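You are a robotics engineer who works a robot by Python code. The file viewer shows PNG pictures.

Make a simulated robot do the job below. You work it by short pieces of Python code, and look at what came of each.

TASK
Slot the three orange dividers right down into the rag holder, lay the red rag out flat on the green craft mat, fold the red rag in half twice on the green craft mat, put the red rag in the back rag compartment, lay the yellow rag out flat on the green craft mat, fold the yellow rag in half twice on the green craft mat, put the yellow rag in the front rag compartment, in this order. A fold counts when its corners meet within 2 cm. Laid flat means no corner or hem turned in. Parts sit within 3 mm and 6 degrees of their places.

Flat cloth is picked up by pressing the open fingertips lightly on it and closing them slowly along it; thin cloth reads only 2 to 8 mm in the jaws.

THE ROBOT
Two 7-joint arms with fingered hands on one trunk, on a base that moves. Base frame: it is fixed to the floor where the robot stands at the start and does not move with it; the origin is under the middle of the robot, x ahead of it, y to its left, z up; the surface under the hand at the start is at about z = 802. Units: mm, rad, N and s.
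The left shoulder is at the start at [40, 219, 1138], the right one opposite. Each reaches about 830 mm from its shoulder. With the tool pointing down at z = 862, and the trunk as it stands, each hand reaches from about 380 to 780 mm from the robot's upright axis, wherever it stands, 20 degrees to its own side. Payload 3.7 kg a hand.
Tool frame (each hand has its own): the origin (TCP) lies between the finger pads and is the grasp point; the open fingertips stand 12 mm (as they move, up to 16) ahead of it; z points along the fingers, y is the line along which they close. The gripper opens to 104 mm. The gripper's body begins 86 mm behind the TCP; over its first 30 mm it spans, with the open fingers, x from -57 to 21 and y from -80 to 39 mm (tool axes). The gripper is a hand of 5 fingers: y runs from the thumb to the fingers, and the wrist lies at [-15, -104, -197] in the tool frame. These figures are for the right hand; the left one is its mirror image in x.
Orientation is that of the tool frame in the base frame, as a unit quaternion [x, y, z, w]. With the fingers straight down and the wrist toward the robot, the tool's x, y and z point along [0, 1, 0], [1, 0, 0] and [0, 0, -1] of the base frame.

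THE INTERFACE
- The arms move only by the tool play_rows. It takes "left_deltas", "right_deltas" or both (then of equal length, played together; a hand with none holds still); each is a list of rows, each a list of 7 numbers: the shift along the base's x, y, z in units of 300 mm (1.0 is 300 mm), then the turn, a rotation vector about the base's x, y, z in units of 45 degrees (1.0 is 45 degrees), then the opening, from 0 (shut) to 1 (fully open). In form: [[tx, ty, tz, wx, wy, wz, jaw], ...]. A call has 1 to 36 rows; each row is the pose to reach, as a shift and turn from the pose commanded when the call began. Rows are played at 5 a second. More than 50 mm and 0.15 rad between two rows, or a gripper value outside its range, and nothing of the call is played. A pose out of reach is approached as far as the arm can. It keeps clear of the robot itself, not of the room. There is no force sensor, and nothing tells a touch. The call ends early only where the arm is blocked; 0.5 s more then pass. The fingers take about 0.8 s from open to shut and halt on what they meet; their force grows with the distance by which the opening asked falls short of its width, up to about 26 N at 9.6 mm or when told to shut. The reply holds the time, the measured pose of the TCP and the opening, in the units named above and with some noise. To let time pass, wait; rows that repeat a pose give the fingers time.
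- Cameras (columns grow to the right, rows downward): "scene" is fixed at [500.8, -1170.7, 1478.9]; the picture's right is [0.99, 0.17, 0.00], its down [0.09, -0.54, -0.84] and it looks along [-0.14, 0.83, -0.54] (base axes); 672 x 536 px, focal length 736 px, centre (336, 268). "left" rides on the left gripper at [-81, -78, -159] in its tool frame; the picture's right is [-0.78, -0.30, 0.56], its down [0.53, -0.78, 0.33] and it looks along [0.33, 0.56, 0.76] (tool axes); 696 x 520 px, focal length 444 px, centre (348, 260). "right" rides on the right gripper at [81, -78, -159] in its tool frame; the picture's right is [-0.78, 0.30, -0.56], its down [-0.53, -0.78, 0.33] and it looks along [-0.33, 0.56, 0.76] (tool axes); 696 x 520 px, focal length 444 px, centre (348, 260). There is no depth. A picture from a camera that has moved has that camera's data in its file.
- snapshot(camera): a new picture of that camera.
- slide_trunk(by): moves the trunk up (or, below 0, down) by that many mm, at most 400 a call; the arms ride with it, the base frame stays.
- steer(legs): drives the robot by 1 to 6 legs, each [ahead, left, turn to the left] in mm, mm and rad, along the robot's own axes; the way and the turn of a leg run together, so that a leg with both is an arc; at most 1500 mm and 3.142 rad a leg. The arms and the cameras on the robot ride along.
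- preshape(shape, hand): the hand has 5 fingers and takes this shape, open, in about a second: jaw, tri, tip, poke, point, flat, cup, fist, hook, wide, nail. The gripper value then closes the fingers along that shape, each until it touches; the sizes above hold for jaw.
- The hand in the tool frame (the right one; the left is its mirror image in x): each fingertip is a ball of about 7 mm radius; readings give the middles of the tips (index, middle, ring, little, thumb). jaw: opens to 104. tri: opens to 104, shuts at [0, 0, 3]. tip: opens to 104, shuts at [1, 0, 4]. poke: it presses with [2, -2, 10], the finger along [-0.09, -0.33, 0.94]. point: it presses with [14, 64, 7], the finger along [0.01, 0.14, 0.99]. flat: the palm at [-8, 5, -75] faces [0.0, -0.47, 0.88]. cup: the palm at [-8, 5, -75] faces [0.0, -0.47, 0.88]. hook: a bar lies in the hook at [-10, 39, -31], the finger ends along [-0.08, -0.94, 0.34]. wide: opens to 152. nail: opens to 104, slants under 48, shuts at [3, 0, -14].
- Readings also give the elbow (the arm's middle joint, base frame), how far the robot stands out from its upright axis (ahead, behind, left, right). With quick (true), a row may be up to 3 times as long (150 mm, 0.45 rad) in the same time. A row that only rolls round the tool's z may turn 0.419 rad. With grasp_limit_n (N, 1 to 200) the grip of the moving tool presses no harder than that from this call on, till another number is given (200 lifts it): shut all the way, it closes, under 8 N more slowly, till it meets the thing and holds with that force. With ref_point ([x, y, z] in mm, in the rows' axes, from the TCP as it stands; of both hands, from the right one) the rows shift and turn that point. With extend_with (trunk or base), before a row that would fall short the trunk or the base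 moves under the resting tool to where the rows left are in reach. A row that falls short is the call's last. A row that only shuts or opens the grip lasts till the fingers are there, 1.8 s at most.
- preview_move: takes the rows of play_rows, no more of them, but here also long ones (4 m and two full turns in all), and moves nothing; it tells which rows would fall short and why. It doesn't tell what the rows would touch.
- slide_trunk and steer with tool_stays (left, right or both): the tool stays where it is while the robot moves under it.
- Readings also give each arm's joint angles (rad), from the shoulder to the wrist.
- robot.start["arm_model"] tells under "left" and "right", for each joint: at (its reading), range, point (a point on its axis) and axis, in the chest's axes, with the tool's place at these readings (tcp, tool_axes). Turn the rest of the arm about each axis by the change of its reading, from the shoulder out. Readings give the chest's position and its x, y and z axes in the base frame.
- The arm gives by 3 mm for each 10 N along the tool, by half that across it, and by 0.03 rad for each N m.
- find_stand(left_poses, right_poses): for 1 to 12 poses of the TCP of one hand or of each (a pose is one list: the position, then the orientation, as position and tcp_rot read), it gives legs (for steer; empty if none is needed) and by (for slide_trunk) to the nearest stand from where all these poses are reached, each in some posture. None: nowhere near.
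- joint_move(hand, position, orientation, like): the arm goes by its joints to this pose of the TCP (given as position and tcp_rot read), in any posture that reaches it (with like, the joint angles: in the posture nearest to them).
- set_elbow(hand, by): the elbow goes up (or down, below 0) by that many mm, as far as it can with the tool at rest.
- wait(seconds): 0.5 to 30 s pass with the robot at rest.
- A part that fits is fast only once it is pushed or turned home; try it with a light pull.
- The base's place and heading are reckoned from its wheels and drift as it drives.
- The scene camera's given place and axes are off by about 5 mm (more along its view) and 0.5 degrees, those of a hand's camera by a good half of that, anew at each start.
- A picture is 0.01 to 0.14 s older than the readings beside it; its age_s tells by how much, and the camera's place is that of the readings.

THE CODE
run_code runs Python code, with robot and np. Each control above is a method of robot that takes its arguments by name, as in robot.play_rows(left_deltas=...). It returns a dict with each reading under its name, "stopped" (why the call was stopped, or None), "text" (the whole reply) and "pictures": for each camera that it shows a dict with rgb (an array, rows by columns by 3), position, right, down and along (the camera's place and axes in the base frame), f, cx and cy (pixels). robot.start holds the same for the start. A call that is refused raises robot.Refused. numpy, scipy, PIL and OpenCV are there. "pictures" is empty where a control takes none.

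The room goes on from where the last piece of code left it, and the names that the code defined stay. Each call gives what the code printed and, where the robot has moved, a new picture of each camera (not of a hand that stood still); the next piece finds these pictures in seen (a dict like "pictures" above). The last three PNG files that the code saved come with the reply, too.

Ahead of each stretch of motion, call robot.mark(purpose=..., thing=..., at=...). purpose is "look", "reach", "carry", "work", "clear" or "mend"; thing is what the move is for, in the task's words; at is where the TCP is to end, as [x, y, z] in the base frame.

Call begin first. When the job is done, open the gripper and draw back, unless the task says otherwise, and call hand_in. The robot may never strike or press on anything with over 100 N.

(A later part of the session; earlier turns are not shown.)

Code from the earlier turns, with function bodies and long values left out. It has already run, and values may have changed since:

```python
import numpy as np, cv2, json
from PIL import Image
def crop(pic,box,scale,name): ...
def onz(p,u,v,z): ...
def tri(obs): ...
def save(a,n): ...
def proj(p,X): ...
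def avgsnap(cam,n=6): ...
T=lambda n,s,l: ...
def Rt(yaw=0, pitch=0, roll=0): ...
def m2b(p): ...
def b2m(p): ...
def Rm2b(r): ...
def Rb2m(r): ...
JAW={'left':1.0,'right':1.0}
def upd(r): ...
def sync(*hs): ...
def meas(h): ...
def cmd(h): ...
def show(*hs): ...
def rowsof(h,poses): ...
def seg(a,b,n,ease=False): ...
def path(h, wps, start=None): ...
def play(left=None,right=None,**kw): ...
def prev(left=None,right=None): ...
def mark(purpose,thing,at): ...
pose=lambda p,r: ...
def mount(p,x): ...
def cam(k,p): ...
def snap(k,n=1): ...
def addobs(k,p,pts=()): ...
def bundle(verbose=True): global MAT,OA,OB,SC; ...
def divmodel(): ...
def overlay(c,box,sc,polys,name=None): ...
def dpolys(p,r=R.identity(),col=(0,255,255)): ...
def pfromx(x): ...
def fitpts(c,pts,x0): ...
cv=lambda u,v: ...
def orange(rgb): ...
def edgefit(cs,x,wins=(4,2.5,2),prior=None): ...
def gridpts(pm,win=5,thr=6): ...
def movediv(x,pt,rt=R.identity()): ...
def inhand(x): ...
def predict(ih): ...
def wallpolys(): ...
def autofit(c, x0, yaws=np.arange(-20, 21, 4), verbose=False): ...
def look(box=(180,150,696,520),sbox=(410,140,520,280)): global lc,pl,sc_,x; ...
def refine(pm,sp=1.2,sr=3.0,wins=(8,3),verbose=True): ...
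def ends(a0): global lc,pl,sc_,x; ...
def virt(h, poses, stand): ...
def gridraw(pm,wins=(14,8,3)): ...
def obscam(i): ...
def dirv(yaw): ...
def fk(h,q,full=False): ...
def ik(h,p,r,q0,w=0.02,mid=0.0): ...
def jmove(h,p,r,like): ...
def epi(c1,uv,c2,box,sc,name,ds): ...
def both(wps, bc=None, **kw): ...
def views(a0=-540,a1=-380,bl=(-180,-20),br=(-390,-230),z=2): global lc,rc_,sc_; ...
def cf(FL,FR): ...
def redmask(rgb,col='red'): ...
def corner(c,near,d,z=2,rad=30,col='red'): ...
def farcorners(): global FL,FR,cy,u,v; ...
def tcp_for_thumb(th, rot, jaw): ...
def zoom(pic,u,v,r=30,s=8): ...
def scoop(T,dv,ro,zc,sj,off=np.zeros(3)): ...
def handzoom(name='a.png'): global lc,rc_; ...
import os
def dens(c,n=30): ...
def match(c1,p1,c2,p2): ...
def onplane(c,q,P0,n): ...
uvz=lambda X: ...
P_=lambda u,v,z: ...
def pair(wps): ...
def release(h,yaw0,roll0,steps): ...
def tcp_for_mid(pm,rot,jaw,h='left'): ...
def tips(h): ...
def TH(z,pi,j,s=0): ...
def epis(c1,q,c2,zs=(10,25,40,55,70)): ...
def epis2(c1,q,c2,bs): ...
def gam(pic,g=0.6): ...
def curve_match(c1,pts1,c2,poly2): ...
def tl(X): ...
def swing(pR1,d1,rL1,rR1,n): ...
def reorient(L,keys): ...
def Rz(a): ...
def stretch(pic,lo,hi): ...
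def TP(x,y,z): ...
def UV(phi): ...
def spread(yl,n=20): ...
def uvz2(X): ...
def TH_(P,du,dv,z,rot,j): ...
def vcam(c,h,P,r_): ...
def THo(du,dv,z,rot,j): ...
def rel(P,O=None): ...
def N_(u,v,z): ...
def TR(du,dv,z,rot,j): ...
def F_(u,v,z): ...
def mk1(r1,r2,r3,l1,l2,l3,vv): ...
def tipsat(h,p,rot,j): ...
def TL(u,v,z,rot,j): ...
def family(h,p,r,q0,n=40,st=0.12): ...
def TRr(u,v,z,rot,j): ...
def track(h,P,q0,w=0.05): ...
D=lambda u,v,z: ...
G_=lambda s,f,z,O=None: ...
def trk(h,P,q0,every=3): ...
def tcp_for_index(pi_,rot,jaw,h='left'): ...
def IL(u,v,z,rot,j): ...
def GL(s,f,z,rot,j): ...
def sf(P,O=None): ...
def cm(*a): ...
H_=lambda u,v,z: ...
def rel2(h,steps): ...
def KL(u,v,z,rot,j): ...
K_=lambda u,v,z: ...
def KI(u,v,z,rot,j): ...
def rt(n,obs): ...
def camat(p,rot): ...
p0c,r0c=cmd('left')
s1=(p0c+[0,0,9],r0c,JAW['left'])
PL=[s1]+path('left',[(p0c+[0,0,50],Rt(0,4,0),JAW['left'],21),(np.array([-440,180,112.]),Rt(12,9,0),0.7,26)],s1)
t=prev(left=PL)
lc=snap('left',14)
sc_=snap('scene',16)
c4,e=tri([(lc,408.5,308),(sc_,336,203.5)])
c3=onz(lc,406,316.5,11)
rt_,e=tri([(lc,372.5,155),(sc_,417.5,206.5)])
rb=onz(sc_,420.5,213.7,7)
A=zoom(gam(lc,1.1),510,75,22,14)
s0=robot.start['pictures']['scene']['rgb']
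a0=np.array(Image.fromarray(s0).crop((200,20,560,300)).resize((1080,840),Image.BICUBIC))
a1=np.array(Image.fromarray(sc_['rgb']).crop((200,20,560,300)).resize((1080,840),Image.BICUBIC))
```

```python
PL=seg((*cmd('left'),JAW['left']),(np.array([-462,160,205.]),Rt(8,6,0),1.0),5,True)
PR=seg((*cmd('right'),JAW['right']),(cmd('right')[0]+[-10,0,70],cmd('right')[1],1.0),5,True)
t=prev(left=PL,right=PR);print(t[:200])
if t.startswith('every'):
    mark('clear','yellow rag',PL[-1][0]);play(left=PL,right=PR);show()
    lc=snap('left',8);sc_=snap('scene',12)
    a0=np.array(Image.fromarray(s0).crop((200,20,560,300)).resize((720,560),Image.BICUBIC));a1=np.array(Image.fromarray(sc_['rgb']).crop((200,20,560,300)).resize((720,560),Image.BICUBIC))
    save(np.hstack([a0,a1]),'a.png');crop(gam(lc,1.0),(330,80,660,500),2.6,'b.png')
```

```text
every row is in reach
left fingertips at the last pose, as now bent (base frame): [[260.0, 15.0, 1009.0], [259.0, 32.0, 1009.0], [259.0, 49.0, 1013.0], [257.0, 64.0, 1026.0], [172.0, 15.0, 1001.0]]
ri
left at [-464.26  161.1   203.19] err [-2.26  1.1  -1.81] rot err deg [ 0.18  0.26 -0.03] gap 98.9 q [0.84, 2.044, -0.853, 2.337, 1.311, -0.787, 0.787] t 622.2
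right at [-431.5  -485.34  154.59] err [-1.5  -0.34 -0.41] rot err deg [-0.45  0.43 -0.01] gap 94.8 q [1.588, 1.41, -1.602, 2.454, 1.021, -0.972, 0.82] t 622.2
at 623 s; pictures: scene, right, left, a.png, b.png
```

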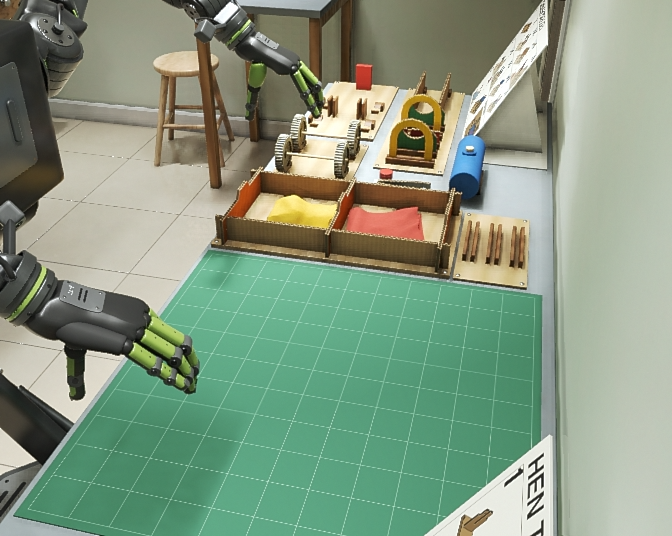

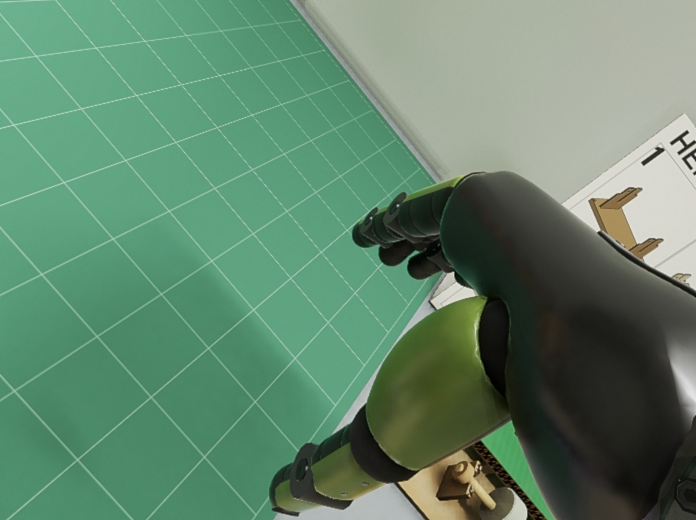

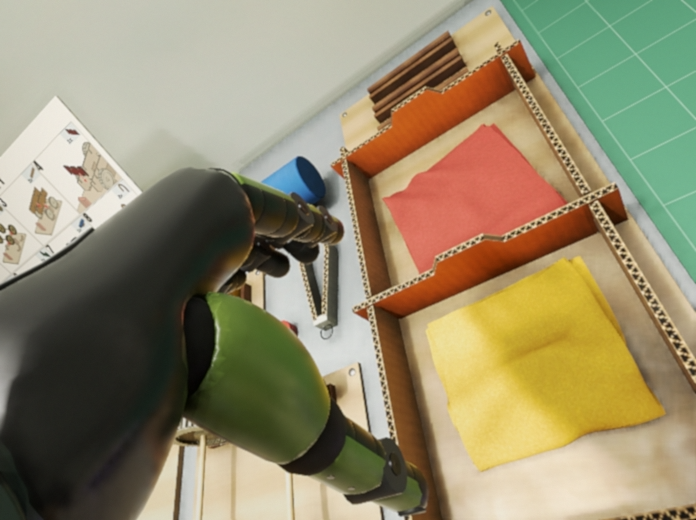

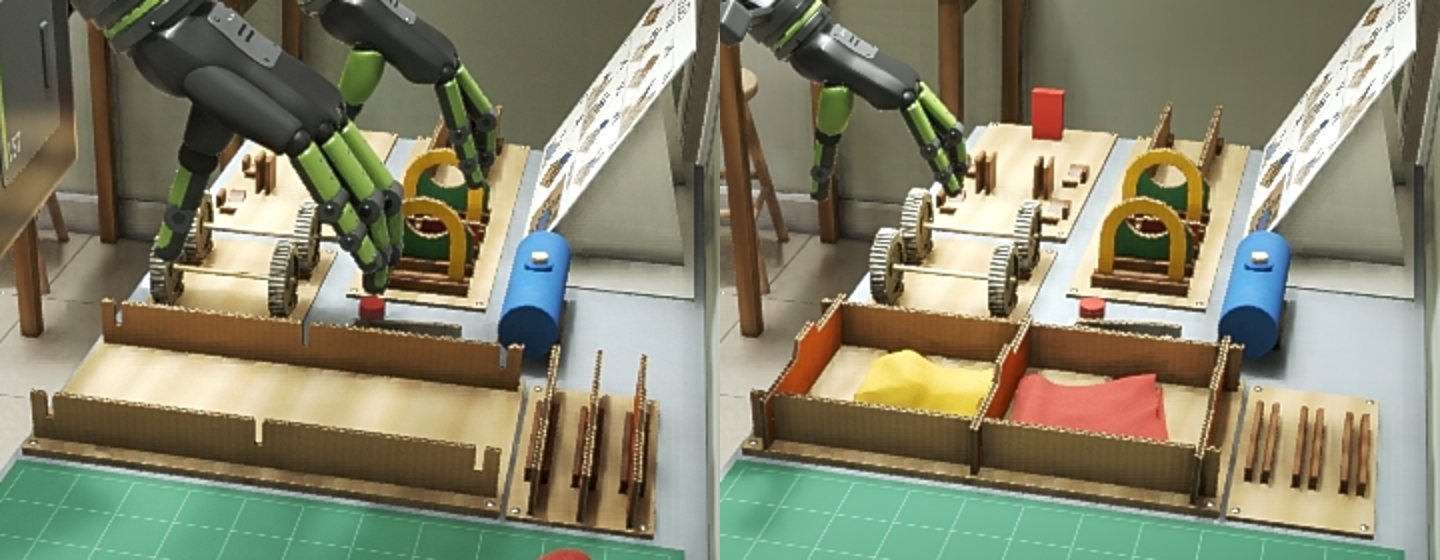

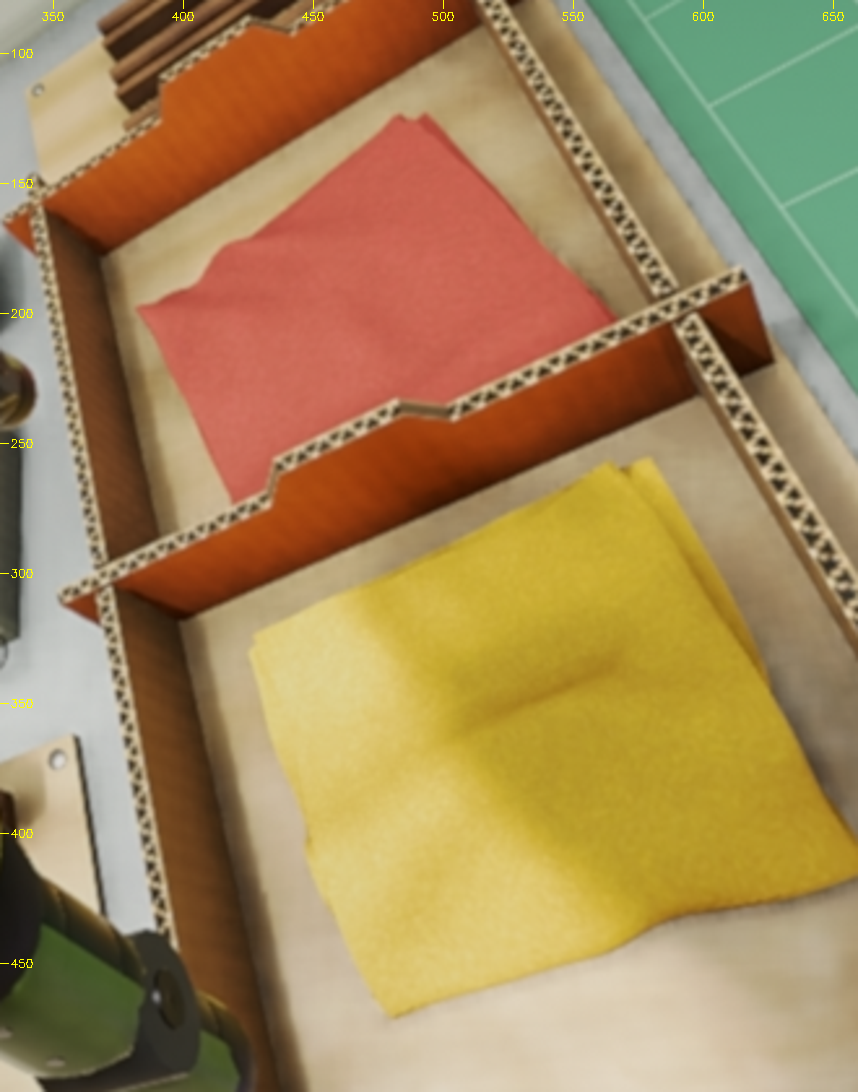

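Request:
hand_in()

```text
Handed in.
```

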